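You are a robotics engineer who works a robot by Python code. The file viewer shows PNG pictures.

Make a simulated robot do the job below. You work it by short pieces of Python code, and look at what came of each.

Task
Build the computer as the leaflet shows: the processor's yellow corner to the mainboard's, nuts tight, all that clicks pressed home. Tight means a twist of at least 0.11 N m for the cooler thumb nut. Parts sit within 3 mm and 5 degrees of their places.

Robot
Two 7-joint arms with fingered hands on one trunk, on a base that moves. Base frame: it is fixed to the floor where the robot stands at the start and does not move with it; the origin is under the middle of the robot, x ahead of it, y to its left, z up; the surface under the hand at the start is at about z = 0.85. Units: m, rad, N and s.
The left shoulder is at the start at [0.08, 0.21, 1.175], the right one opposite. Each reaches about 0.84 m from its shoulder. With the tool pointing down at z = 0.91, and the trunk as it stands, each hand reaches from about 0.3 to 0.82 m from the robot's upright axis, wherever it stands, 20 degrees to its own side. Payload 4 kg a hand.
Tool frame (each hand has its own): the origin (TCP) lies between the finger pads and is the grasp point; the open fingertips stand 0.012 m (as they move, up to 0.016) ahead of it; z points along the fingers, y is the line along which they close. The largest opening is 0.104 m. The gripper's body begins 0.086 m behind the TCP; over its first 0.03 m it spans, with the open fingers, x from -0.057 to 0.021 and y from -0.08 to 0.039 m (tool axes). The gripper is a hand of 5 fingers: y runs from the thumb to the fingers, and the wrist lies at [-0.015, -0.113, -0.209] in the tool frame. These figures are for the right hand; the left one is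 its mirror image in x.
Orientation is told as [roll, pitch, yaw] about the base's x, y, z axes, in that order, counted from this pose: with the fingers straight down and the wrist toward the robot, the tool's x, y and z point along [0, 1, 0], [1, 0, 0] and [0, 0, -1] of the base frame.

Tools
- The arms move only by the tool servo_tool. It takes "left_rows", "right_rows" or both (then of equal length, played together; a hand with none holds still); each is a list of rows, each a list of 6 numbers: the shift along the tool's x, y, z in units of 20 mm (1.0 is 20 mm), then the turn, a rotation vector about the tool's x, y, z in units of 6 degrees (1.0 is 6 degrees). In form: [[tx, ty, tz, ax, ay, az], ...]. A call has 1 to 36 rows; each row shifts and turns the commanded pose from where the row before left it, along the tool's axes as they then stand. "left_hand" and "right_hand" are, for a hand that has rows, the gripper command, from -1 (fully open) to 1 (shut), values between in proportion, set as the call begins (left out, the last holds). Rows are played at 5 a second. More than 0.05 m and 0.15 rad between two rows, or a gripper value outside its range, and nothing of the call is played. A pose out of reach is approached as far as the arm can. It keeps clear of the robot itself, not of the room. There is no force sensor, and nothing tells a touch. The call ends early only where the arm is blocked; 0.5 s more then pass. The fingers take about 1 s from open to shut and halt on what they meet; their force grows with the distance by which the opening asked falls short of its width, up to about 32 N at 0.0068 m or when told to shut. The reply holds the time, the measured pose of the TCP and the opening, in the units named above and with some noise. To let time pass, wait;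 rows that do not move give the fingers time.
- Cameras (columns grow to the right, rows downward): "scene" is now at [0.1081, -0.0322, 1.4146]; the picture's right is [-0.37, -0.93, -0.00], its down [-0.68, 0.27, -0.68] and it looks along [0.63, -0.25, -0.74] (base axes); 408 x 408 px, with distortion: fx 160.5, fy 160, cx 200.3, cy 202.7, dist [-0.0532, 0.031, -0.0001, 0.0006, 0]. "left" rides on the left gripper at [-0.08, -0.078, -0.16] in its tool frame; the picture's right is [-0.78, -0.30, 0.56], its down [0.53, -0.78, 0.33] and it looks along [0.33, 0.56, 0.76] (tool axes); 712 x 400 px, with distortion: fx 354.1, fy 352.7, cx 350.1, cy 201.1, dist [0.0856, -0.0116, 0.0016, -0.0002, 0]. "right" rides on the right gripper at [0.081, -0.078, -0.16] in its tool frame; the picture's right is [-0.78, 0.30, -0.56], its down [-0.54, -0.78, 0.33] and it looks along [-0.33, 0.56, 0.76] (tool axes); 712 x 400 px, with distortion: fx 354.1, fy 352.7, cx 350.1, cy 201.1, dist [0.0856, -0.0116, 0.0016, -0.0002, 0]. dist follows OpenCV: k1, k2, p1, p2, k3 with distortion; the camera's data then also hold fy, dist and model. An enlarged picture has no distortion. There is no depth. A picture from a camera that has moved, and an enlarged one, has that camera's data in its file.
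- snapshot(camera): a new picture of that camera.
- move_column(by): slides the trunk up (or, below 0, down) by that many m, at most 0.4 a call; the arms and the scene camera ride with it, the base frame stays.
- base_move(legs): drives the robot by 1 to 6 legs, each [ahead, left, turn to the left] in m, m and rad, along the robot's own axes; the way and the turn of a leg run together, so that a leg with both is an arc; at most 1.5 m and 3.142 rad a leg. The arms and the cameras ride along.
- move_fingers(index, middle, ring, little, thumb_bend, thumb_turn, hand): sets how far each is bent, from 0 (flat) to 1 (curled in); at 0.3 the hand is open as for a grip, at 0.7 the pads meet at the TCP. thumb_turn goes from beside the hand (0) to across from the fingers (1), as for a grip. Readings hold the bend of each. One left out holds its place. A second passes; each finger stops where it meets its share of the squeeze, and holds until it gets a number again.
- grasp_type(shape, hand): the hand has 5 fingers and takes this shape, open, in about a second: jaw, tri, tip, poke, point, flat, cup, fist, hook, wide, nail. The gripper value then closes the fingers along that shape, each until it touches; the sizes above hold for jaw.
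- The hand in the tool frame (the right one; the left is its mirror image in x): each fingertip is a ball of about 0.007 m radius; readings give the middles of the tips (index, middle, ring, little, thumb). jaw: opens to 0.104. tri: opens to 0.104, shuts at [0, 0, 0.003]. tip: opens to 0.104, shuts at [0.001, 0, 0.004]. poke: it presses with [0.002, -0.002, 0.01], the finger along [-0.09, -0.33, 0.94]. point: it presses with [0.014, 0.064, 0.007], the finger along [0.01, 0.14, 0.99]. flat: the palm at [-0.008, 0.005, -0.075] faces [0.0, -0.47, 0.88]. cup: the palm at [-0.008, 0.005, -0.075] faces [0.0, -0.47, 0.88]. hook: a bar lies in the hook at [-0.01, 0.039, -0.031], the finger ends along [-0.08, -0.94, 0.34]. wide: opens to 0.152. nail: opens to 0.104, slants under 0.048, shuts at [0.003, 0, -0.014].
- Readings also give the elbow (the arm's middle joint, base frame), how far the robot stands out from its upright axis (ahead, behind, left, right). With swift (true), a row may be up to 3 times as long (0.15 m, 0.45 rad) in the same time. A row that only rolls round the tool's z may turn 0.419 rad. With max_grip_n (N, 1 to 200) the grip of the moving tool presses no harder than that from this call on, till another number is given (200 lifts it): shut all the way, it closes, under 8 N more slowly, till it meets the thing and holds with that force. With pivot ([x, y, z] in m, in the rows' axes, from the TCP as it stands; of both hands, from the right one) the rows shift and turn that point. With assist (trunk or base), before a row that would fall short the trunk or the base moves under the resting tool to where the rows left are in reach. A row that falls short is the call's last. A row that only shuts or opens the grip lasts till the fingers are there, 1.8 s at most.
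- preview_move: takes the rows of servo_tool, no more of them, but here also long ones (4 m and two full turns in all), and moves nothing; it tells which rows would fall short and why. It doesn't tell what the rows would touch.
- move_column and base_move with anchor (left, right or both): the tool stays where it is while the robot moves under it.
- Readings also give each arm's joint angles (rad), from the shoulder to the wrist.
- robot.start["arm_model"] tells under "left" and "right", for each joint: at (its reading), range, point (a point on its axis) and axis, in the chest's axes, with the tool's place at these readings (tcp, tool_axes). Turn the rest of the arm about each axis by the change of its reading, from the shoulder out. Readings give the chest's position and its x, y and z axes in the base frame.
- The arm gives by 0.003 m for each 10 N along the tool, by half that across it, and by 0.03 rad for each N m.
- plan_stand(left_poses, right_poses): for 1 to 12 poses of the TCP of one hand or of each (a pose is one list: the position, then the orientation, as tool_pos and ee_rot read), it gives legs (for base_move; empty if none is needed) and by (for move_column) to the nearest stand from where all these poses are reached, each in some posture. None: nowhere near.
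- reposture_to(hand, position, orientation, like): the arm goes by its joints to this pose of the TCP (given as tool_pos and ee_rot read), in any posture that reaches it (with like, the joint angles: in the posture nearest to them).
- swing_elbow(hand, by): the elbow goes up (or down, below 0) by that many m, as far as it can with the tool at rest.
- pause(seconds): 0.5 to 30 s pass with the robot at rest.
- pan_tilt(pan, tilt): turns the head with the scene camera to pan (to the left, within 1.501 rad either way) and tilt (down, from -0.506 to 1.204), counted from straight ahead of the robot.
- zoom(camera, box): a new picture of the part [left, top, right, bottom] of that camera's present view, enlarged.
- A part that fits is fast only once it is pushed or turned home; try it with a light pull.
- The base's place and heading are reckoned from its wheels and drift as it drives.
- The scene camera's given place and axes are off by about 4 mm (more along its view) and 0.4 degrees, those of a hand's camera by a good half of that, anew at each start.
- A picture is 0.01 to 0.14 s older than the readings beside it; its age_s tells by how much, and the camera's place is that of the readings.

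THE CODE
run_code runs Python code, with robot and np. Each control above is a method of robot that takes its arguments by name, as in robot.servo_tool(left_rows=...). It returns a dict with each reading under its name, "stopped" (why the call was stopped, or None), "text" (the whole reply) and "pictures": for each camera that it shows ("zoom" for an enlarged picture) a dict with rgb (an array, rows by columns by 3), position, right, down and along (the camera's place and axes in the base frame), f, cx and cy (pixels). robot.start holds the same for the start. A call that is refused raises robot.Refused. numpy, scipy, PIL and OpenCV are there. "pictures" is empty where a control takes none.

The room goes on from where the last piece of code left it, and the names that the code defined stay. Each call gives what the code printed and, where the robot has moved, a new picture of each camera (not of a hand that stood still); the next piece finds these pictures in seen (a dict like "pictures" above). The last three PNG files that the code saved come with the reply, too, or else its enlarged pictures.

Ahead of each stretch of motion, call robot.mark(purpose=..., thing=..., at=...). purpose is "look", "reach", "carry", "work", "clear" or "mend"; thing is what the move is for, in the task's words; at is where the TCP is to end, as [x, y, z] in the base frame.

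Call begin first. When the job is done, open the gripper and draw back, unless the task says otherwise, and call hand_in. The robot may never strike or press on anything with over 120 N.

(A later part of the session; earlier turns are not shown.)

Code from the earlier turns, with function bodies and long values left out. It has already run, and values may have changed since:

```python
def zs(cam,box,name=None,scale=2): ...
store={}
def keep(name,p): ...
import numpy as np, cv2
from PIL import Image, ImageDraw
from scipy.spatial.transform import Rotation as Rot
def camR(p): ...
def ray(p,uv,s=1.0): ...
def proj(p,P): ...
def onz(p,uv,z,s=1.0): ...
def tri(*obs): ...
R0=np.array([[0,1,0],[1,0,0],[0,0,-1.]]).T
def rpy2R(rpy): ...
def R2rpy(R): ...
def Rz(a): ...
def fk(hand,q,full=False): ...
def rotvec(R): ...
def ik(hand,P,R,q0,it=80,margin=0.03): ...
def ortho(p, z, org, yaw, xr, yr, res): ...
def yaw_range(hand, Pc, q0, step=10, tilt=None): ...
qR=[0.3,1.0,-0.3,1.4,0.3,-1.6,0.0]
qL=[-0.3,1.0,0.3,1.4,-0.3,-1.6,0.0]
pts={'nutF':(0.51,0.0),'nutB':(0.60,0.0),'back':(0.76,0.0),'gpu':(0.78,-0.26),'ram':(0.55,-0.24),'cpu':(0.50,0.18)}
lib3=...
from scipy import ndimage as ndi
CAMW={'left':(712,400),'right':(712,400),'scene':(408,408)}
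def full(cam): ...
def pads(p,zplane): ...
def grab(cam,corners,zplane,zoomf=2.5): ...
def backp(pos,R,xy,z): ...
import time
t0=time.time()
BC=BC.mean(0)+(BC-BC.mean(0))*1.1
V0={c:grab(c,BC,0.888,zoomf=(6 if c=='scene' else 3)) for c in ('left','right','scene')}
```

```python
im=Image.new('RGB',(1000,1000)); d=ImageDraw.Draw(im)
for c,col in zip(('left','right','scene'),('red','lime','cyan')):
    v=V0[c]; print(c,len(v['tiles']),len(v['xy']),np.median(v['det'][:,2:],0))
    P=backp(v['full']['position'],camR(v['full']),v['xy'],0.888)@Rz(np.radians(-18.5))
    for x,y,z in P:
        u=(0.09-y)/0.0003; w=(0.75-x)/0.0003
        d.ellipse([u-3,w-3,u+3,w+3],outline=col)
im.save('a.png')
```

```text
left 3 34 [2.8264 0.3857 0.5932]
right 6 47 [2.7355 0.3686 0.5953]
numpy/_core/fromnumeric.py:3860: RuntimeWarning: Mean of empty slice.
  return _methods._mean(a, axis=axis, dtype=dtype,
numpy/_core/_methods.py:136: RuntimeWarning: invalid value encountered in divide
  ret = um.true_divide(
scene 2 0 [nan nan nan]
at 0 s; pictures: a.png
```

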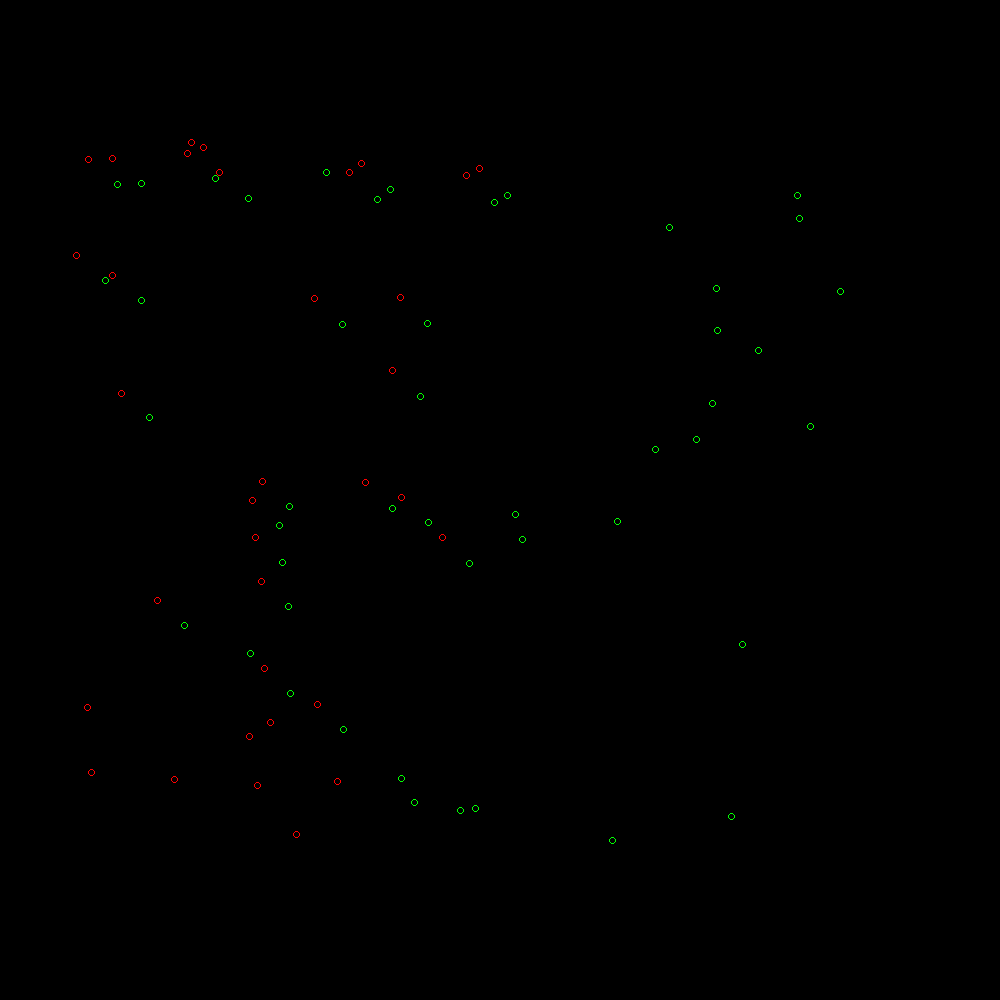

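```python
robot.mark(purpose='reach',thing='processor',at=[0.53,-0.04,0.95])
r=robot.base_move(legs=[[0.108,-0.028,-0.323]])
print(r['text'])
r=robot.move_column(by=0.05)
r=robot.pan_tilt(pan=0.0,tilt=0.9)
print(r['text'])
last=r
```

```text
t: 2.0
left_tool_pos: [0.5992, -0.2285, 1.0966]
left_ee_rot: [0.002, 0.003, -0.328]
left_gripper_width: 0.1037
left_shape: jaw
left_bend: [0.3, 0.3, 0.3, 0.3, 0.3, 0.97]
left_fingertips: [[-0.0065, 0.0584, 0.0033], [0.0108, 0.0593, 0.0041], [0.0277, 0.0602, -0.0004], [0.043, 0.0566, -0.0189], [-0.0002, -0.0592, 0.0018]]
left_joint angles: [-0.618, 1.159, 0.091, 1.48, -0.454, -2.016, 0.229]
left_elbow: [0.3992, -0.0852, 1.0368]
right_tool_pos: [0.3454, -0.5935, 1.1715]
right_ee_rot: [0.002, 0.0, -0.325]
right_gripper_width: 0.1036
right_shape: jaw
right_bend: [0.3, 0.3, 0.3, 0.3, 0.3, 0.97]
right_fingertips: [[0.0062, 0.0583, 0.0022], [-0.0108, 0.0588, 0.004], [-0.0275, 0.0594, -0.0001], [-0.0429, 0.0571, -0.0191], [0.0002, -0.0591, 0.0017]]
right_joint angles: [1.267, 1.433, -0.476, 1.62, 1.269, -2.016, 0.073]
right_elbow: [0.0947, -0.5615, 1.1188]
trunk travel left (down, up): [-0.55, 0.29]
robot x, y, heading: [0.0978, -0.0479, -0.327]
stands out: [0.607, 0.27, 0.298, 0.556]
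chest position: [0.1026, -0.0482, 1.1754]
chest axes: [[0.9475, -0.3198, -0.0024], [0.3198, 0.9475, 0.0018], [0.0017, -0.0025, 1.0]]
head pan, tilt: [-0.379, 0.824]
t: 4.5
left_tool_pos: [0.5999, -0.2297, 1.1473]
left_ee_rot: [0.002, 0.003, -0.328]
left_gripper_width: 0.1037
left_shape: jaw
left_bend: [0.3, 0.3, 0.3, 0.3, 0.3, 0.97]
left_fingertips: [[-0.0065, 0.0584, 0.0033], [0.0108, 0.0593, 0.0041], [0.0277, 0.0602, -0.0004], [0.043, 0.0566, -0.0189], [-0.0002, -0.0592, 0.0018]]
left_joint angles: [-0.62, 1.161, 0.091, 1.478, -0.456, -2.016, 0.229]
left_elbow: [0.3971, -0.0889, 1.0824]
right_tool_pos: [0.346, -0.5943, 1.2227]
right_ee_rot: [0.002, 0.0, -0.327]
right_gripper_width: 0.1036
right_shape: jaw
right_bend: [0.3, 0.3, 0.3, 0.3, 0.3, 0.97]
right_fingertips: [[0.0062, 0.0583, 0.0022], [-0.0108, 0.0588, 0.004], [-0.0275, 0.0594, -0.0001], [-0.0429, 0.0571, -0.0191], [0.0002, -0.0591, 0.0017]]
right_joint angles: [1.267, 1.435, -0.478, 1.618, 1.271, -2.014, 0.073]
right_elbow: [0.0927, -0.5647, 1.1664]
trunk travel left (down, up): [-0.6, 0.24]
robot x, y, heading: [0.0979, -0.0479, -0.327]
stands out: [0.608, 0.27, 0.298, 0.556]
chest position: [0.1032, -0.0465, 1.2247]
chest axes: [[0.9475, -0.3198, -0.0024], [0.3198, 0.9475, 0.0018], [0.0017, -0.0025, 1.0]]
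head pan, tilt: [-0.002, 0.901]
at 4 s; pictures: scene, right, left
```

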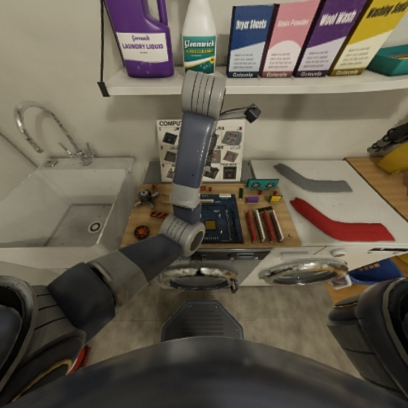

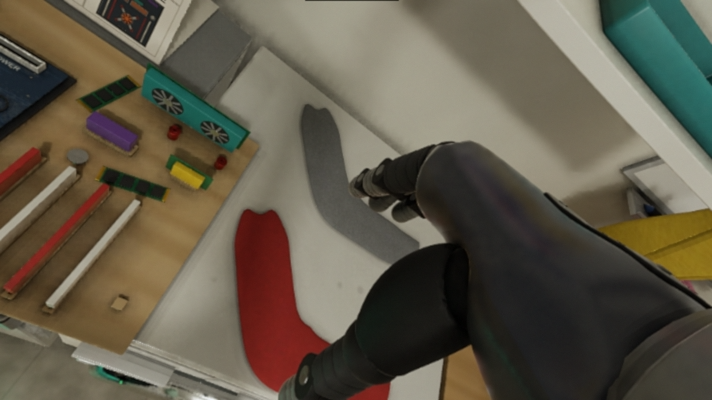

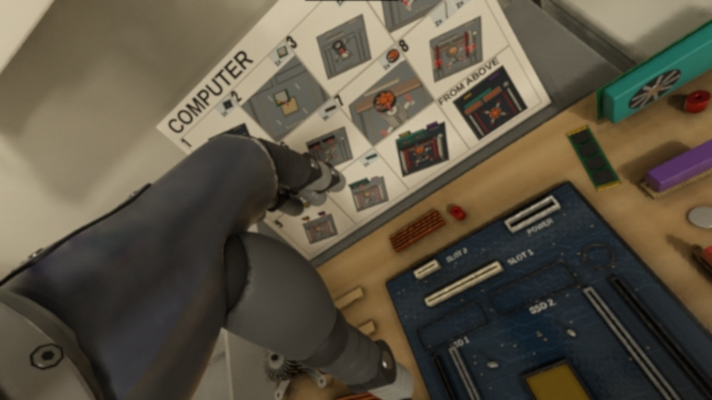

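```python
V1={c:grab(c,BC,0.888,zoomf=(6 if c=='scene' else 3)) for c in ('left','right','scene')}
print({c:len(v['xy']) for c,v in V1.items()})
keep('leaf1',zs('left',[385,50,545,190],'a.png',2.2))
keep('leaf2',zs('left',[200,20,400,150],'b.png',2.2))
keep('leaf3',zs('left',[340,0,500,120],'c.png',2.2))
```

```text
{'left': 39, 'right': 3, 'scene': 4}
at 4 s; pictures: a.png, b.png, c.png
```

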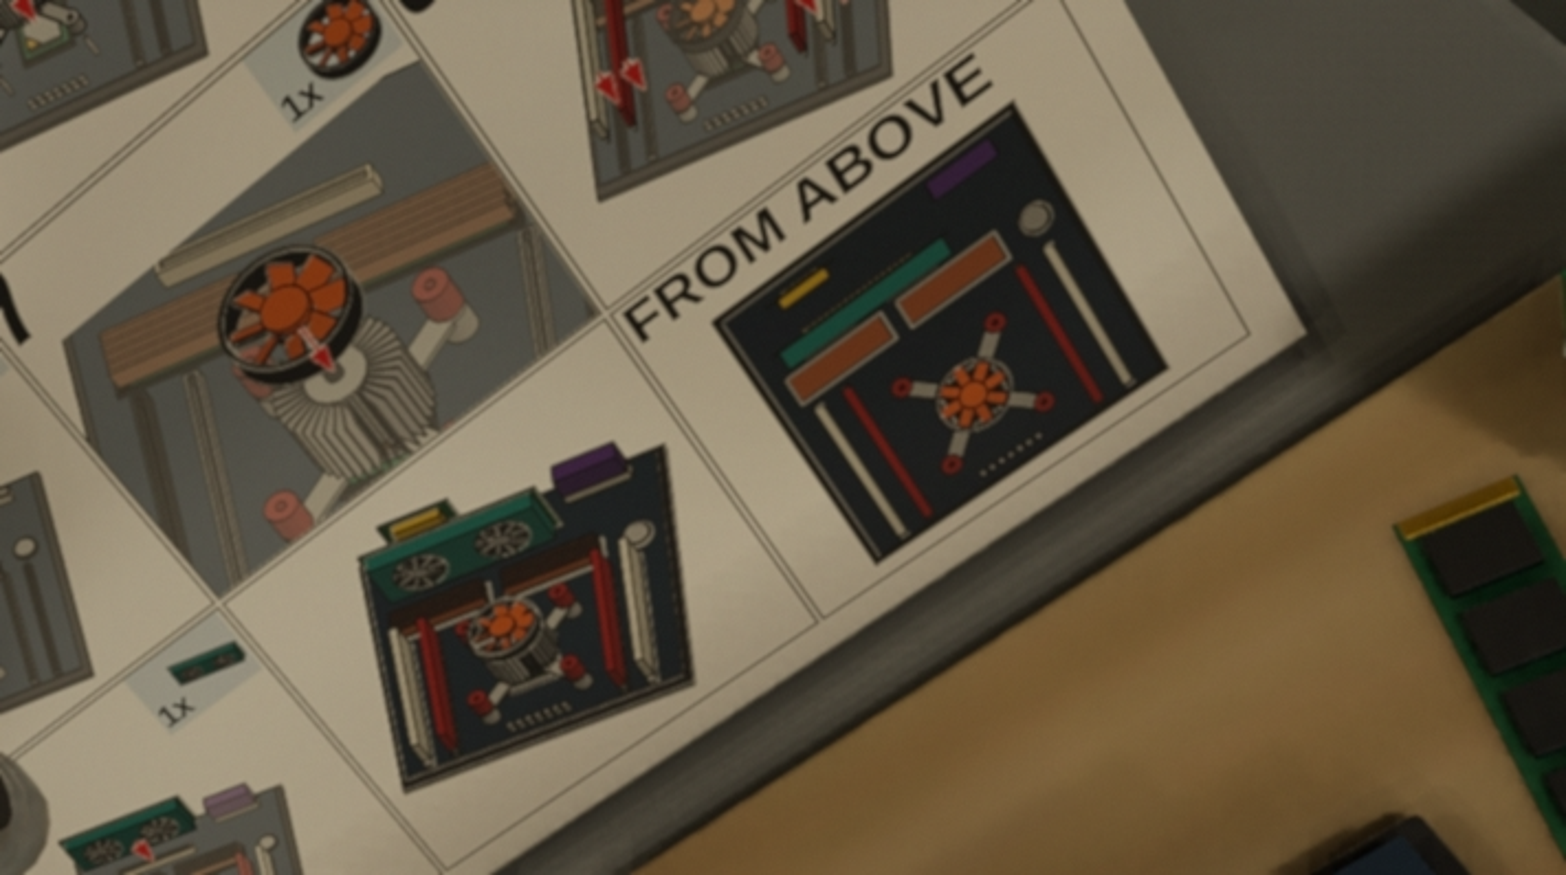

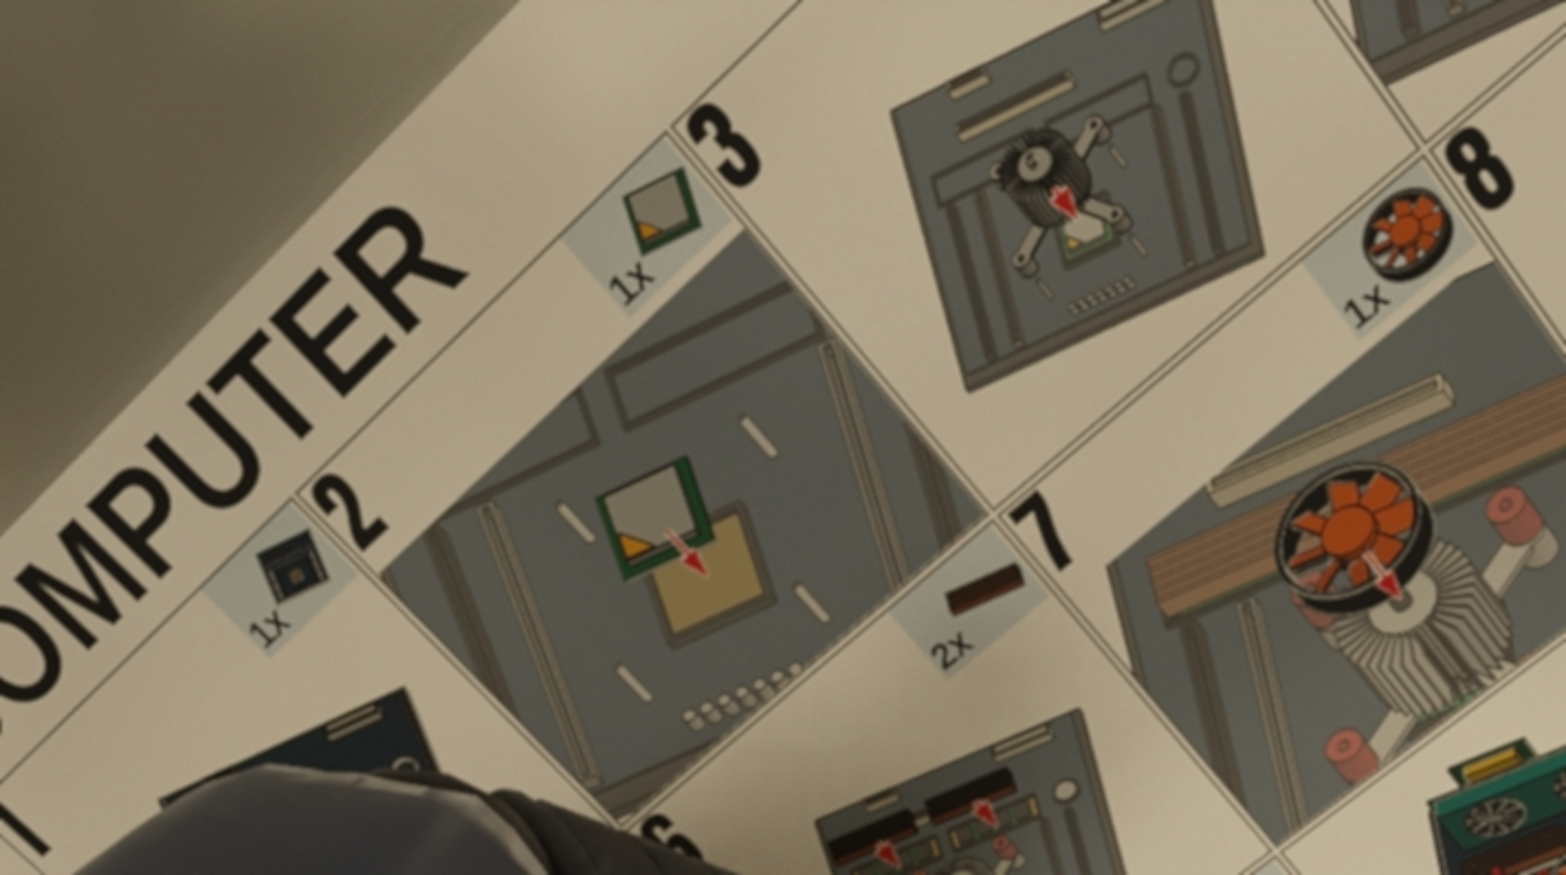

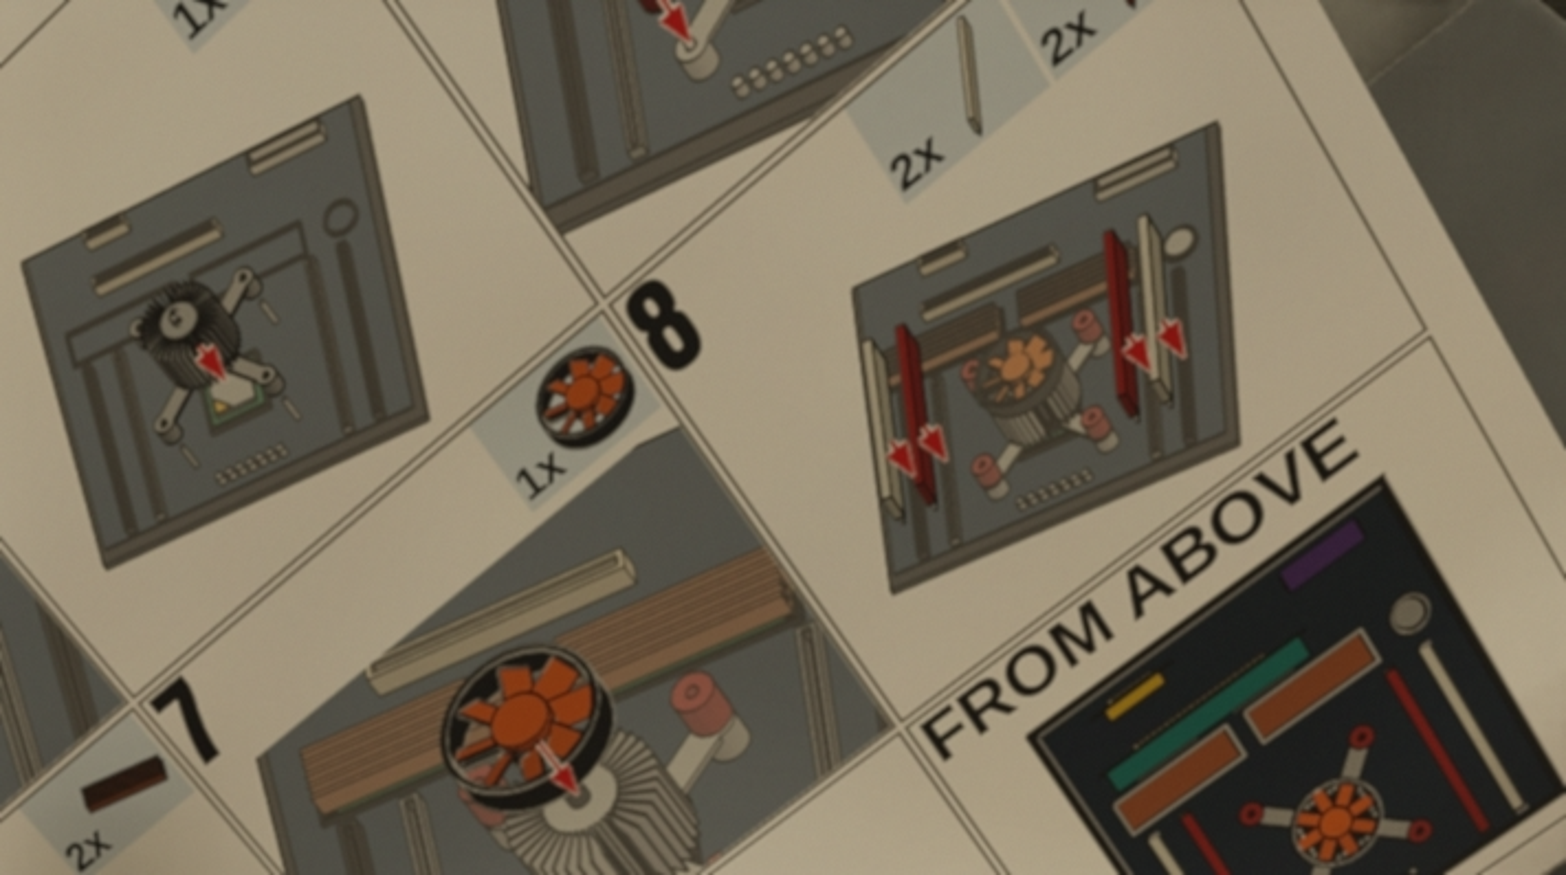

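```python
lib4 = r'''
from scipy.spatial import cKDTree
from scipy.sparse import lil_matrix
CAMS=['left','right','scene']
class Cal: pass
def Rv(v): return Rot.from_rotvec(v).as_matrix()
def corr(p,cam):
    # picture with its camera's place corrected by the mount fit
    d=C.delta[cam]; R=camR(p); q=dict(p)
    R2=R@Rv(d[:3]); q['position']=np.array(p['position'])+R@d[3:]
    q['right'],q['down'],q['along']=R2.T; return q
def Bpose(ep=None):
    b=C.board[C.ep if ep is None else ep]; return Rz(b[2])@Rv([C.tilt[0],C.tilt[1],0]),np.array([b[0],b[1],C.z])
def toB(P,ep=None):
    R,t=Bpose(ep); return (np.asarray(P)-t)@R
def fromB(P,ep=None):
    R,t=Bpose(ep); return np.asarray(P)@R.T+t
def camB(p,cam,ep=None,e=None):
    q=corr(p,cam); R,t=Bpose(ep); Rc=camR(q); pos=q['position']
    if e is not None:
        pos=pos+Rc@e[3:]; Rc=Rc@Rv(e[:3])
    q['position']=(pos-t)@R; q['right'],q['down'],q['along']=(R.T@Rc).T; return q
def match(v,search=0.015,gate=0.0009):
    q=camB(v['full'],v['cam'],v['ep'])
    v['ids']=-np.ones(len(v['xy']),int)
    if len(v['xy'])<3: return 0
    P=backp(q['position'],camR(q),v['xy'],0)[:,:2]
    L=C.L; D=(L[None]-P[:,None]).reshape(-1,2); D=D[np.linalg.norm(D,axis=1)<search]
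    if len(D)==0: return 0
    cnt=np.array([(np.linalg.norm(D-d,axis=1)<0.0013).sum() for d in D])-np.linalg.norm(D,axis=1)*50
    sh=D[cnt.argmax()]; Q=P+sh; T=cKDTree(L)
    for g in (0.0022,0.0016,gate,gate):
        dd,ii=T.query(Q); ok=dd<g
        if ok.sum()<3: return 0
        if ok.sum()>=8:
            A=np.c_[P,np.ones(len(P))]; M=np.linalg.lstsq(A[ok],L[ii[ok]],rcond=None)[0]; Q=A@M
        else: Q=P+(L[ii[ok]]-P[ok]).mean(0)
    dd,ii=T.query(Q); ok=dd<gate
    v['ids']=np.where(ok,ii,-1); v['Q']=Q; v['dd']=dd; v['shift']=sh
    return int(ok.sum())
def addnew(v):
    for k in np.where((v['ids']<0)&(v['dd']>0.002))[0]:
        C.L=np.vstack([C.L,v['Q'][k]]); v['ids'][k]=len(C.L)-1
def ba(sig_t=0.0003,sig_r=0.0008,verbose=True,fixL=False):
    views=[v for v in C.views if (v['ids']>=0).sum()>=3]
    nL=len(C.L); ne=len(C.board)
    for v in views: v.setdefault('e',np.zeros(6))
    x0=np.r_[np.concatenate([C.delta[c] for c in CAMS]),C.z,C.tilt,np.ravel(C.board),C.L.ravel(),np.concatenate([v['e'] for v in views])]
    L0=C.L.copy(); iL=21+3*ne; iE=iL+2*nL
    Rs=[camR(v['full']) for v in views]
    def unpack(x):
        for k,c in enumerate(CAMS): C.delta[c]=x[6*k:6*k+6].copy()
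        C.z=x[18]; C.tilt=x[19:21].copy(); C.board=x[21:iL].reshape(-1,3).copy(); C.L=x[iL:iE].reshape(-1,2).copy()
        for k,v in enumerate(views): v['e']=x[iE+6*k:iE+6*k+6].copy()
    def res(x):
        unpack(x); out=[]
        for v,R in zip(views,Rs):
            d=C.delta[v['cam']]; Rc=R@Rv(d[:3]); pos=v['full']['position']+R@d[3:]+Rc@v['e'][3:]; Rc=Rc@Rv(v['e'][:3])
            ok=v['ids']>=0; P=fromB(np.c_[C.L[v['ids'][ok]],np.zeros(ok.sum())],v['ep'])
            q=(P-pos)@Rc; r=(q[:,:2]/q[:,2:]-v['xy'][ok])/(0.0004 if v['cam']=='scene' else 0.0003)
            v['r']=r; r=r.ravel(); out.append(r/(1+(r/3)**2)**0.25)
            out.append(v['e']/np.r_[[sig_r]*3,[sig_t]*3])
        for c in CAMS:
            k=1 if c=='scene' else 0.6
            out.append(C.delta[c]/(np.array([0.006,0.006,0.006,0.004,0.004,0.006])*k))
        out.append(C.tilt/0.001)
        out.append((C.L-L0).ravel()/(1e-6 if fixL else 0.005))
        return np.concatenate(out)
    n=len(res(x0)); S=lil_matrix((n,len(x0)),dtype=int); i=0
    for k,v in enumerate(views):
        ids=v['ids'][v['ids']>=0]; m=2*len(ids); c=CAMS.index(v['cam'])
        S[i:i+m,6*c:6*c+6]=1; S[i:i+m,18:21]=1; S[i:i+m,21+3*v['ep']:24+3*v['ep']]=1; S[i:i+m+6,iE+6*k:iE+6*k+6]=1
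        for j,l in enumerate(ids): S[i+2*j:i+2*j+2,iL+2*l:iL+2*l+2]=1
        i+=m+6
    for j in range(18): S[i+j,j]=1
    i+=18; S[i,19]=1;S[i+1,20]=1;i+=2
    for j in range(2*nL): S[i+j,iL+j]=1
    from scipy.optimize._numdiff import approx_derivative, group_columns
    S=S.tocsr(); gr=group_columns(S); x=x0.copy()
    for it in range(10):
        r=res(x); J=approx_derivative(res,x,method='2-point',abs_step=1e-7,sparsity=(S,gr),f0=r)
        Hh=(J.T@J).toarray(); dx=-np.linalg.solve(Hh,J.T@r); x=x+dx
        if abs(dx).max()<3e-6: break
    r=res(x); cov=np.linalg.inv(Hh); sd=np.sqrt(np.diag(cov))
    if verbose:
        for k,c in enumerate(CAMS): print(c,'mrad/mm',np.round(C.delta[c]*1e3,2),'sd',np.round(sd[6*k:6*k+6]*1e3,2))
        print('z %.4f sd %.4f'%(C.z,sd[18]),'tilt',C.tilt,'board',C.board.round(4).tolist(),'cost',round(float(r@r)),'n',n)
        for v in views[-8:]: print('  ',v['cam'],v['ep'],(v['ids']>=0).sum(),'rms %.2f'%np.sqrt((v['r']**2).mean()),'e',np.round(v['e']*1e3,2))
'''
open('lib4.py','w').write(lib4); exec(lib4)
C=Cal(); C.delta={c:np.zeros(6) for c in CAMS}; C.z=0.888; C.tilt=np.zeros(2)
C.board=np.array([[0.505,-0.222,np.radians(-18.5)],[0.505,-0.222,np.radians(-18.5)]]); C.ep=1
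for v in V0.values(): v['ep']=0
for v in V1.values(): v['ep']=1
v=V0['right']; q=camB(v['full'],'right',0); C.L=backp(q['position'],camR(q),v['xy'],0)[:,:2]; v['ids']=np.arange(len(C.L))
C.views=[v]
for v in (V1['left'],V0['left']):
    print(match(v,0.025),len(v['xy']),v['shift']); addnew(v); C.views.append(v)
ba()
```

```text
34 39 [-0.011  -0.0041]
24 34 [-0.0073 -0.008 ]
left mrad/mm [ 0.1  -1.05  2.11  0.79  0.43  0.09] sd [2.8  3.12 2.72 2.   1.94 2.52]
right mrad/mm [-0.2   0.29 -1.71  0.21 -0.83 -0.64] sd [2.77 2.97 2.8  1.98 1.98 2.47]
scene mrad/mm [0. 0. 0. 0. 0. 0.] sd [6. 6. 6. 4. 4. 6.]
z 0.8882 sd 0.0036 tilt [-0.     -0.0001] board [[0.5051, -0.2218, -0.3219], [0.5052, -0.2213, -0.3253]] cost 34896 n 402
   right 0 47 rms 0.16 e [-0.01  0.01 -0.08  0.   -0.01 -0.  ]
   left 1 39 rms 81.34 e [-0.02  0.    0.01  0.01  0.01  0.01]
   left 0 34 rms 93.98 e [ 0.03 -0.06  0.09  0.    0.   -0.01]
at 4 s; pictures: none, as the robot has not moved
```

```python
lib4=lib4.replace("v['r']=r; r=r.ravel(); out.append(r/(1+(r/3)**2)**0.25)","v['r']=r; out.append((r*v['w']).ravel())")
lib4=lib4.replace("    for v in views: v.setdefault('e',np.zeros(6))","    for v in views: v.setdefault('e',np.zeros(6)); v['w']=1.0")
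lib4=lib4.replace("        r=res(x); J=approx","        if it>=2:\n            res(x)\n            for v in views: v['w']=1/np.sqrt(1+(np.linalg.norm(v['r'],axis=1,keepdims=True)/2.5)**2)\n        r=res(x); J=approx")
lib4=lib4.replace("if abs(dx).max()<3e-6: break","if abs(dx).max()<3e-6 and it>3: break")
open('lib4.py','w').write(lib4); exec(lib4)
def reinit():
    global C
    C=Cal(); C.delta={c:np.zeros(6) for c in CAMS}; C.z=0.888; C.tilt=np.zeros(2)
    C.board=np.array([[0.505,-0.222,np.radians(-18.5)],[0.505,-0.222,np.radians(-18.5)]]); C.ep=1
    v=V0['right']; q=camB(v['full'],'right',0); C.L=backp(q['position'],camR(q),v['xy'],0)[:,:2]; v['ids']=np.arange(len(C.L))
    C.views=[v]
    for v in (V1['left'],V0['left']):
        print(match(v,0.025),len(v['xy']),v['shift']); addnew(v); C.views.append(v)
    for v in C.views: v['e']=np.zeros(6)
reinit(); ba(); ba()
```

```text
34 39 [-0.011  -0.0041]
24 34 [-0.0073 -0.008 ]
left mrad/mm [ 0.08 -0.51  3.12  2.85  1.85 -3.27] sd [2.06 2.09 2.24 1.91 1.81 2.46]
right mrad/mm [ 1.63  1.66 -0.65  0.22 -3.67  0.74] sd [1.93 1.83 2.2  1.87 1.87 2.38]
scene mrad/mm [0. 0. 0. 0. 0. 0.] sd [6. 6. 6. 4. 4. 6.]
z 0.8849 sd 0.0033 tilt [-0.0005 -0.0003] board [[0.5114, -0.2196, -0.3214], [0.5129, -0.2214, -0.3218]] cost 16 n 402
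   right 0 47 rms 0.13 e [ 0.08  0.08 -0.03  0.   -0.06  0.01]
   left 1 39 rms 0.15 e [-0.22  0.36  0.    0.1   0.06  0.14]
   left 0 34 rms 0.18 e [ 0.22 -0.39  0.15 -0.06 -0.03 -0.16]
left mrad/mm [-0.24 -0.96  3.51  2.16  1.95 -2.38] sd [2.06 2.09 2.24 1.91 1.81 2.46]
right mrad/mm [ 1.81  1.59 -0.47  0.64 -3.    0.93] sd [1.93 1.83 2.2  1.87 1.87 2.38]
scene mrad/mm [0. 0. 0. 0. 0. 0.] sd [6. 6. 6. 4. 4. 6.]
z 0.8818 sd 0.0033 tilt [-0.0005 -0.0003] board [[0.5128, -0.2194, -0.3215], [0.5144, -0.2201, -0.3218]] cost 12 n 402
   right 0 47 rms 0.12 e [ 0.09  0.08 -0.02  0.01 -0.05  0.01]
   left 1 39 rms 0.14 e [-0.17  0.31 -0.01  0.07  0.04  0.1 ]
   left 0 34 rms 0.16 e [ 0.16 -0.36  0.18 -0.04 -0.01 -0.12]
at 4 s; pictures: none, as the robot has not moved
```

```python
lib4=lib4.replace("(1e-6 if fixL else 0.005)","(1e-6 if fixL else 0.08)").replace("(0.0004 if v['cam']=='scene' else 0.0003)","(0.0003 if v['cam']=='scene' else 0.00012)")
open('lib4.py','w').write(lib4); exec(lib4); ba()
lib5 = r'''
from scipy.spatial.transform import Slerp
def note_pair(r):
    for h in ('left','right'):
        p=r.get('pictures',{}).get(h)
        if p is not None and h+'_tool_pos' in r:
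            R=rpy2R(r[h+'_ee_rot']); P=np.array(r[h+'_tool_pos'])
            PAIRS[h].append((P,R,np.array(p['position']),camR(p)))
def mount(h):
    Rm=Rot.from_matrix([R.T@Rc for P,R,pc,Rc in PAIRS[h]]).mean().as_matrix()
    t=np.mean([(pc-P)@(Rc@Rm.T) for P,R,pc,Rc in PAIRS[h]],0)
    return Rm,t
def tool_of(p,h):
    Rm,t=mount(h); R=camR(p)@Rm.T; return np.array(p['position'])-R@t,R
def tool(h):
    return tool_of(full(h),h)
def toolB(h,p=None):
    P,R=tool_of(p if p is not None else full(h),h); Rb,t=Bpose(); return (P-t)@Rb,Rb.T@R
def RB(yaw,tx=0,ty=0):
    # tool orientation in the board frame; tx, ty: lean about the tool's x and y (degrees)
    return Rz(np.radians(yaw))@R0@Rv(np.radians([tx,ty,0]))
def pr(h,p=None):
    P,R=toolB(h,p); print(h,'B mm',np.round(P*1e3,2),'rpy',np.round(np.degrees(R2rpy(R)),2))
def rows_from(poses):
    rows=[]
    for (P,R),(P2,R2) in zip(poses[:-1],poses[1:]):
        rows.append([float(a) for a in np.r_[(P2-P)@R/0.02,rotvec(R.T@R2)/np.radians(6)]])
    return rows
def path(wps,v=0.032,w=0.125,blend=0.025,n=None,vend=None):
    # dense path through the waypoints with rounded corners, eased at both ends
    S=[0]
    for (P,R),(P2,R2) in zip(wps[:-1],wps[1:]):
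        S.append(S[-1]+max(np.linalg.norm(P2-P)/v,np.linalg.norm(rotvec(R.T@R2))/w,1e-6))
    S=np.array(S); Ps=np.array([p for p,_ in wps]); sl=Slerp(S,Rot.from_matrix([R for _,R in wps]))
    T=S[-1]
    if n is None: n=int(np.ceil(T*1.0+min(2.0,T*0.6))) if T>0.5 else 1
    a=min(0.5,max(1e-6,(1-T/n) if T/n<1 else 0.2)); a=min(max(a,0.05),0.5)
    def ease(u):
        vm=1/(1-a)
        return vm*u*u/(2*a) if u<a else (1-vm*(1-u)**2/(2*a) if u>1-a else vm*(u-a/2))
    out=[]
    for k in range(n+1):
        s=min(max(T*ease(k/n),0),T); b=min(blend/v,s,T-s)
        ss=s+np.linspace(-b,b,9)
        out.append((np.array([np.interp(ss,S,Ps[:,i]).mean() for i in range(3)]),sl(s).as_matrix()))
    return out
def brief(r,h):
    print('t',r['t'],'stopped',r['stopped'],h,'w',r[h+'_gripper_width'],'q',r[h+'_joint angles'],'elbowB',np.round(toB(r[h+'_elbow']),3))
def play(h,rows,grip=None,other=None,**kw):
    global last
    k={h+'_rows':rows}
    if grip is not None: k[h+'_hand']=float(grip)
    if other: k.update(other)
    r=robot.servo_tool(**k,**kw); last=r; note_pair(r); brief(r,h)
    extra=[l for l in r['text'].split('\n') if l.split(':')[0] not in r or l.split(':')[0] not in STD]
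    if extra: print('  >>',extra)
    pr(h); return r
def go(h,wps,grip=None,hold=0,v=0.032,w=0.125,n=None,blend=0.025,check=True,start=None,**kw):
    cur=toolB(h) if start is None else start
    W=[cur]
    for x in wps:
        P=np.array(x[0],float); R=x[1] if len(x)>1 and x[1] is not None else W[-1][1]
        if np.isscalar(R): R=RB(R)
        W.append((P,R))
    rows=rows_from(path(W,v,w,blend,n))+[[0.0]*6]*hold
    if check:
        for i in [len(rows)] if len(rows)<=36 else [36]:
            pv=robot.preview_move(**{h+'_rows':rows[:i]})
            if 'every row is in reach' not in pv['text']: print(pv['text']); raise RuntimeError('not in reach')
    r=None
    while rows:
        r=play(h,rows[:36],grip,**kw); rows=rows[36:]
        if r['stopped']: break
    return r
def mark(purpose,thing,PB):
    robot.mark(purpose=purpose,thing=thing,at=[round(float(a),4) for a in fromB(np.array(PB,float))])
def look(cam,zoomf=2.5,refit=True,verbose=True):
    v=grab(cam,fromB(BCB),C.z,zoomf); v['ep']=C.ep; v['e']=np.zeros(6)
    n=match(v,0.012)
    print(cam,'pads',len(v['xy']),'matched',n,'shift',np.round(v.get('shift',np.zeros(2))*1e3,2))
    if n>=6:
        if n>=12 and cam!='scene': addnew(v)
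        C.views.append(v)
        if refit: ba(verbose=verbose)
    return v
def zoomB(cam,PB,half,name=None,scale=2,e=None):
    f=full(cam); q=camB(f,cam); W,H=CAMW[cam]; uv=proj(q,np.array(PB,float))
    dist=(np.array(PB)-q['position'])@q['along']; hp=max(half/dist*f['f'],H/12/1.6); wp=hp*W/H
    x0=min(max(uv[0]-wp,0),W-2*wp); y0=min(max(uv[1]-hp,0),H-2*hp)
    box=[int(max(0,x0)),int(max(0,y0)),int(min(W,x0+2*wp)),int(min(H,y0+2*hp))]
    p=robot.zoom(camera=cam,box=box)['pictures']['zoom']; q=camB(p,cam,e=e); q['cam']=cam; q['raw']=p; q['s']=scale
    if name: show(q,name)
    return q
def show(q,name,segs=(),pts=(),scale=None,gain=None):
    s=scale or q.get('s',2); a=q['rgb']
    if gain is None: gain=min(2.2,235/np.percentile(a,99.5))
    a=(255*np.clip(a*gain/255.,0,1)**0.85).astype(np.uint8)
    im=Image.fromarray(a); im=im.resize((int(im.width*s),int(im.height*s)),Image.BICUBIC); d=ImageDraw.Draw(im)
    for sg in segs:
        col='lime'
        if isinstance(sg,tuple): sg,col=sg
        uv=(proj(q,np.array(sg))+0.5)*s-0.5; d.line([tuple(u) for u in uv],fill=col,width=1)
    for P in pts:
        u,v=(proj(q,np.array(P))+0.5)*s-0.5; d.line([(u-6,v),(u+6,v)],fill='cyan'); d.line([(u,v-6),(u,v+6)],fill='cyan')
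    im.save(name)
def orthoB(q,z,xr,yr,res,grid=0.01,gain=None):
    a=ortho(q,z,[0,0],0,xr,yr,res)
    if gain is None: gain=min(2.2,235/max(1,np.percentile(a,99.5)))
    a=(255*np.clip(a*gain/255.,0,1)**0.85).astype(np.uint8)
    o=Image.fromarray(a); d=ImageDraw.Draw(o,'RGBA')
    if grid:
        for x in np.arange(np.ceil(xr[0]/grid)*grid,xr[1],grid):
            r=(xr[1]-x)/res; d.line([(0,r),(o.width,r)],fill=(255,255,255,60)); d.text((2,r),'%d'%round(x*1e3),fill=(255,255,0))
        for y in np.arange(np.ceil(yr[0]/grid)*grid,yr[1],grid):
            c=(yr[1]-y)/res; d.line([(c,0),(c,o.height)],fill=(255,255,255,60)); d.text((c+2,2),'%d'%round(y*1e3),fill=(255,255,0))
    return o
def px(q,uv,z): return onz(q,uv,z,q.get('s',2))
def T(*obs):
    X,e=tri(*[(q,uv,q.get('s',2)) for q,uv in obs]); return np.round(X*1e3,2),np.round(np.array(e)*1e3,2)
'''
open('lib5.py','w').write(lib5); exec(lib5)
STD=set(robot.start.keys())
PAIRS={'left':[],'right':[]}
note_pair(robot.start)
r=dict(last); r['pictures']={h:full(h) for h in ('left','right')}; note_pair(r)
for h in PAIRS: print(mount(h)); pr(h)
BCB=np.array([[0.19,0.13,0],[0.19,-0.13,0],[-0.08,-0.13,0],[-0.08,0.13,0]])
def B0(name,cam,s):
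    q=camB(store[name],cam,0); q['s']=s; return q
orthoB(B0('r3','right',2.5),0,(-0.09,0.23),(-0.2,0.14),0.0003,0.02).save('a.png')
q=B0('l2','left',2); orthoB(q,-0.004,(-0.09,0.08),(0.1,0.34),0.0002).save('b.png')
```

```text
left mrad/mm [-0.99 -2.81  4.63  0.4   2.11 -0.18] sd [1.84 1.62 2.15 2.03 1.8  2.63]
right mrad/mm [ 2.56  1.71  0.16  1.63 -1.26  1.38] sd [1.79 1.52 2.12 1.92 1.97 2.38]
scene mrad/mm [0. 0. 0. 0. 0. 0.] sd [6. 6. 6. 4. 4. 6.]
z 0.8733 sd 0.0046 tilt [-0.0005 -0.0003] board [[0.5168, -0.2185, -0.3215], [0.5184, -0.2167, -0.3217]] cost 22 n 402
   right 0 47 rms 0.27 e [ 0.13  0.08  0.01  0.03 -0.02  0.01]
   left 1 39 rms 0.25 e [-0.05  0.58 -0.21  0.01  0.01  0.02]
   left 0 34 rms 0.25 e [-0.   -0.72  0.44 -0.01  0.03 -0.02]
(array([[-0.7775,  0.5332,  0.3335],
       [-0.2949, -0.7775,  0.5555],
       [ 0.5555,  0.3335,  0.7617]]), array([-0.0801, -0.0795, -0.1595]))
left B mm [ 82.4   14.11 273.84] rpy [ 0.24  0.14 -0.3 ]
(array([[-0.7758, -0.5351, -0.3343],
       [ 0.2963, -0.7767,  0.5558],
       [-0.5571,  0.3321,  0.7611]]), array([ 0.0814, -0.0784, -0.1582]))
right B mm [ -45.24 -413.59  348.73] rpy [ 0.09  0.14 -0.27]
at 4 s; pictures: a.png, b.png
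```

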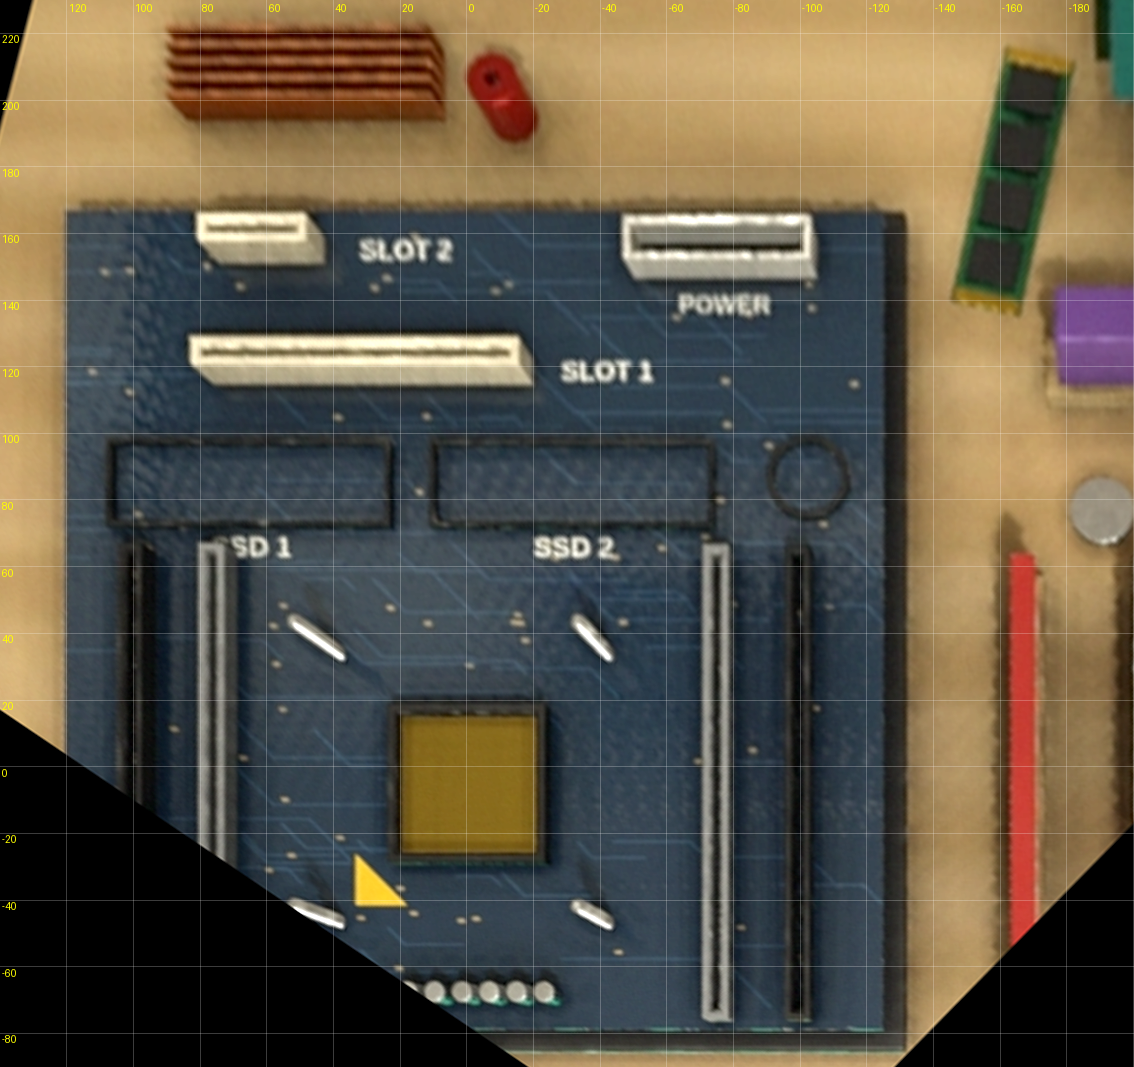

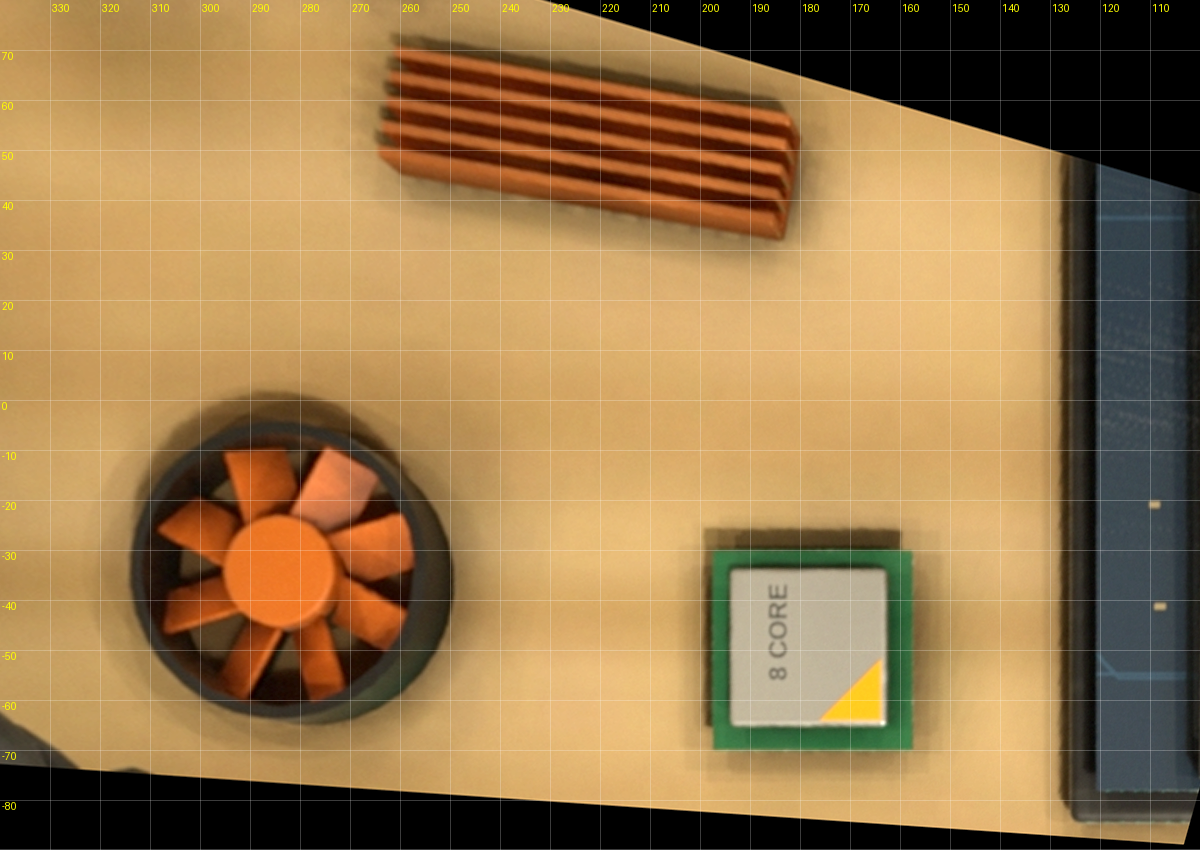

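```python
def G(w): return float(np.clip(1-2*w/0.104,-1,1))
mark('reach','processor',[-0.05,0.1775,0.06])
r=robot.grasp_type(shape='nail',hand='left'); print(r['left_fingertips'],r['left_bend'],r['left_gripper_width'])
r=go('left',[([-0.05,0.1775,0.06],0)],grip=G(0.05))
print(r['left_fingertips'],r['left_bend'])
v=look('left')
zoomB('left',[-0.05,0.1775,0.03],0.05,'a.png')
zoomB('scene',[-0.05,0.1775,0.06],0.09,'b.png',2.5)
```

```text
[[-0.0013, 0.0579, 0.0022], [0.0092, -0.0031, -0.0432], [0.0247, -0.0071, -0.0502], [0.0376, -0.0083, -0.0557], [-0.0002, -0.0592, 0.0018]] [0.31, 0.9, 0.92, 0.92, 0.3, 0.97] 0.1032
t 8.8 stopped None left w 0.0498 q [-0.592, 0.075, 0.387, 2.255, -0.147, -1.686, 0.141] elbowB [-0.37   0.234  0.052]
  >> ["left joints allow a turn about the tool's z of: [1.047, -3.665]"]
left B mm [-52.79 176.58  59.75] rpy [-0.19  0.21  0.12]
[[-0.0016, 0.0321, -0.0131], [0.0087, -0.0041, -0.0472], [0.0249, -0.0071, -0.055], [0.0368, -0.0078, -0.0628], [-0.0001, -0.0327, -0.0124]] [0.59, 0.93, 0.95, 0.96, 0.38, 1.0]
left pads 31 matched 29 shift [0.27 2.22]
left mrad/mm [-3.42 -2.94  0.87  0.97  2.5  -1.01] sd [1.17 1.37 1.55 1.81 1.78 2.35]
right mrad/mm [ 4.    0.38 -3.48  1.83 -2.1   1.66] sd [1.65 1.25 1.58 1.81 1.76 2.35]
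scene mrad/mm [0. 0. 0. 0. 0. 0.] sd [6. 6. 6. 4. 4. 6.]
z 0.8755 sd 0.0023 tilt [-0.0009 -0.0002] board [[0.5155, -0.2185, -0.3174], [0.5158, -0.2178, -0.3174]] cost 39 n 474
   right 0 47 rms 0.28 e [ 0.2   0.02 -0.17  0.03 -0.03  0.01]
   left 1 39 rms 0.28 e [-0.28  0.89 -0.26  0.26  0.02 -0.15]
   left 0 34 rms 0.36 e [ 0.05 -0.84  0.75  0.04  0.06  0.03]
   left 1 31 rms 0.30 e [ 0.07 -0.2  -0.44 -0.28 -0.03  0.11]
at 9 s; pictures: scene, left, a.png, b.png
```

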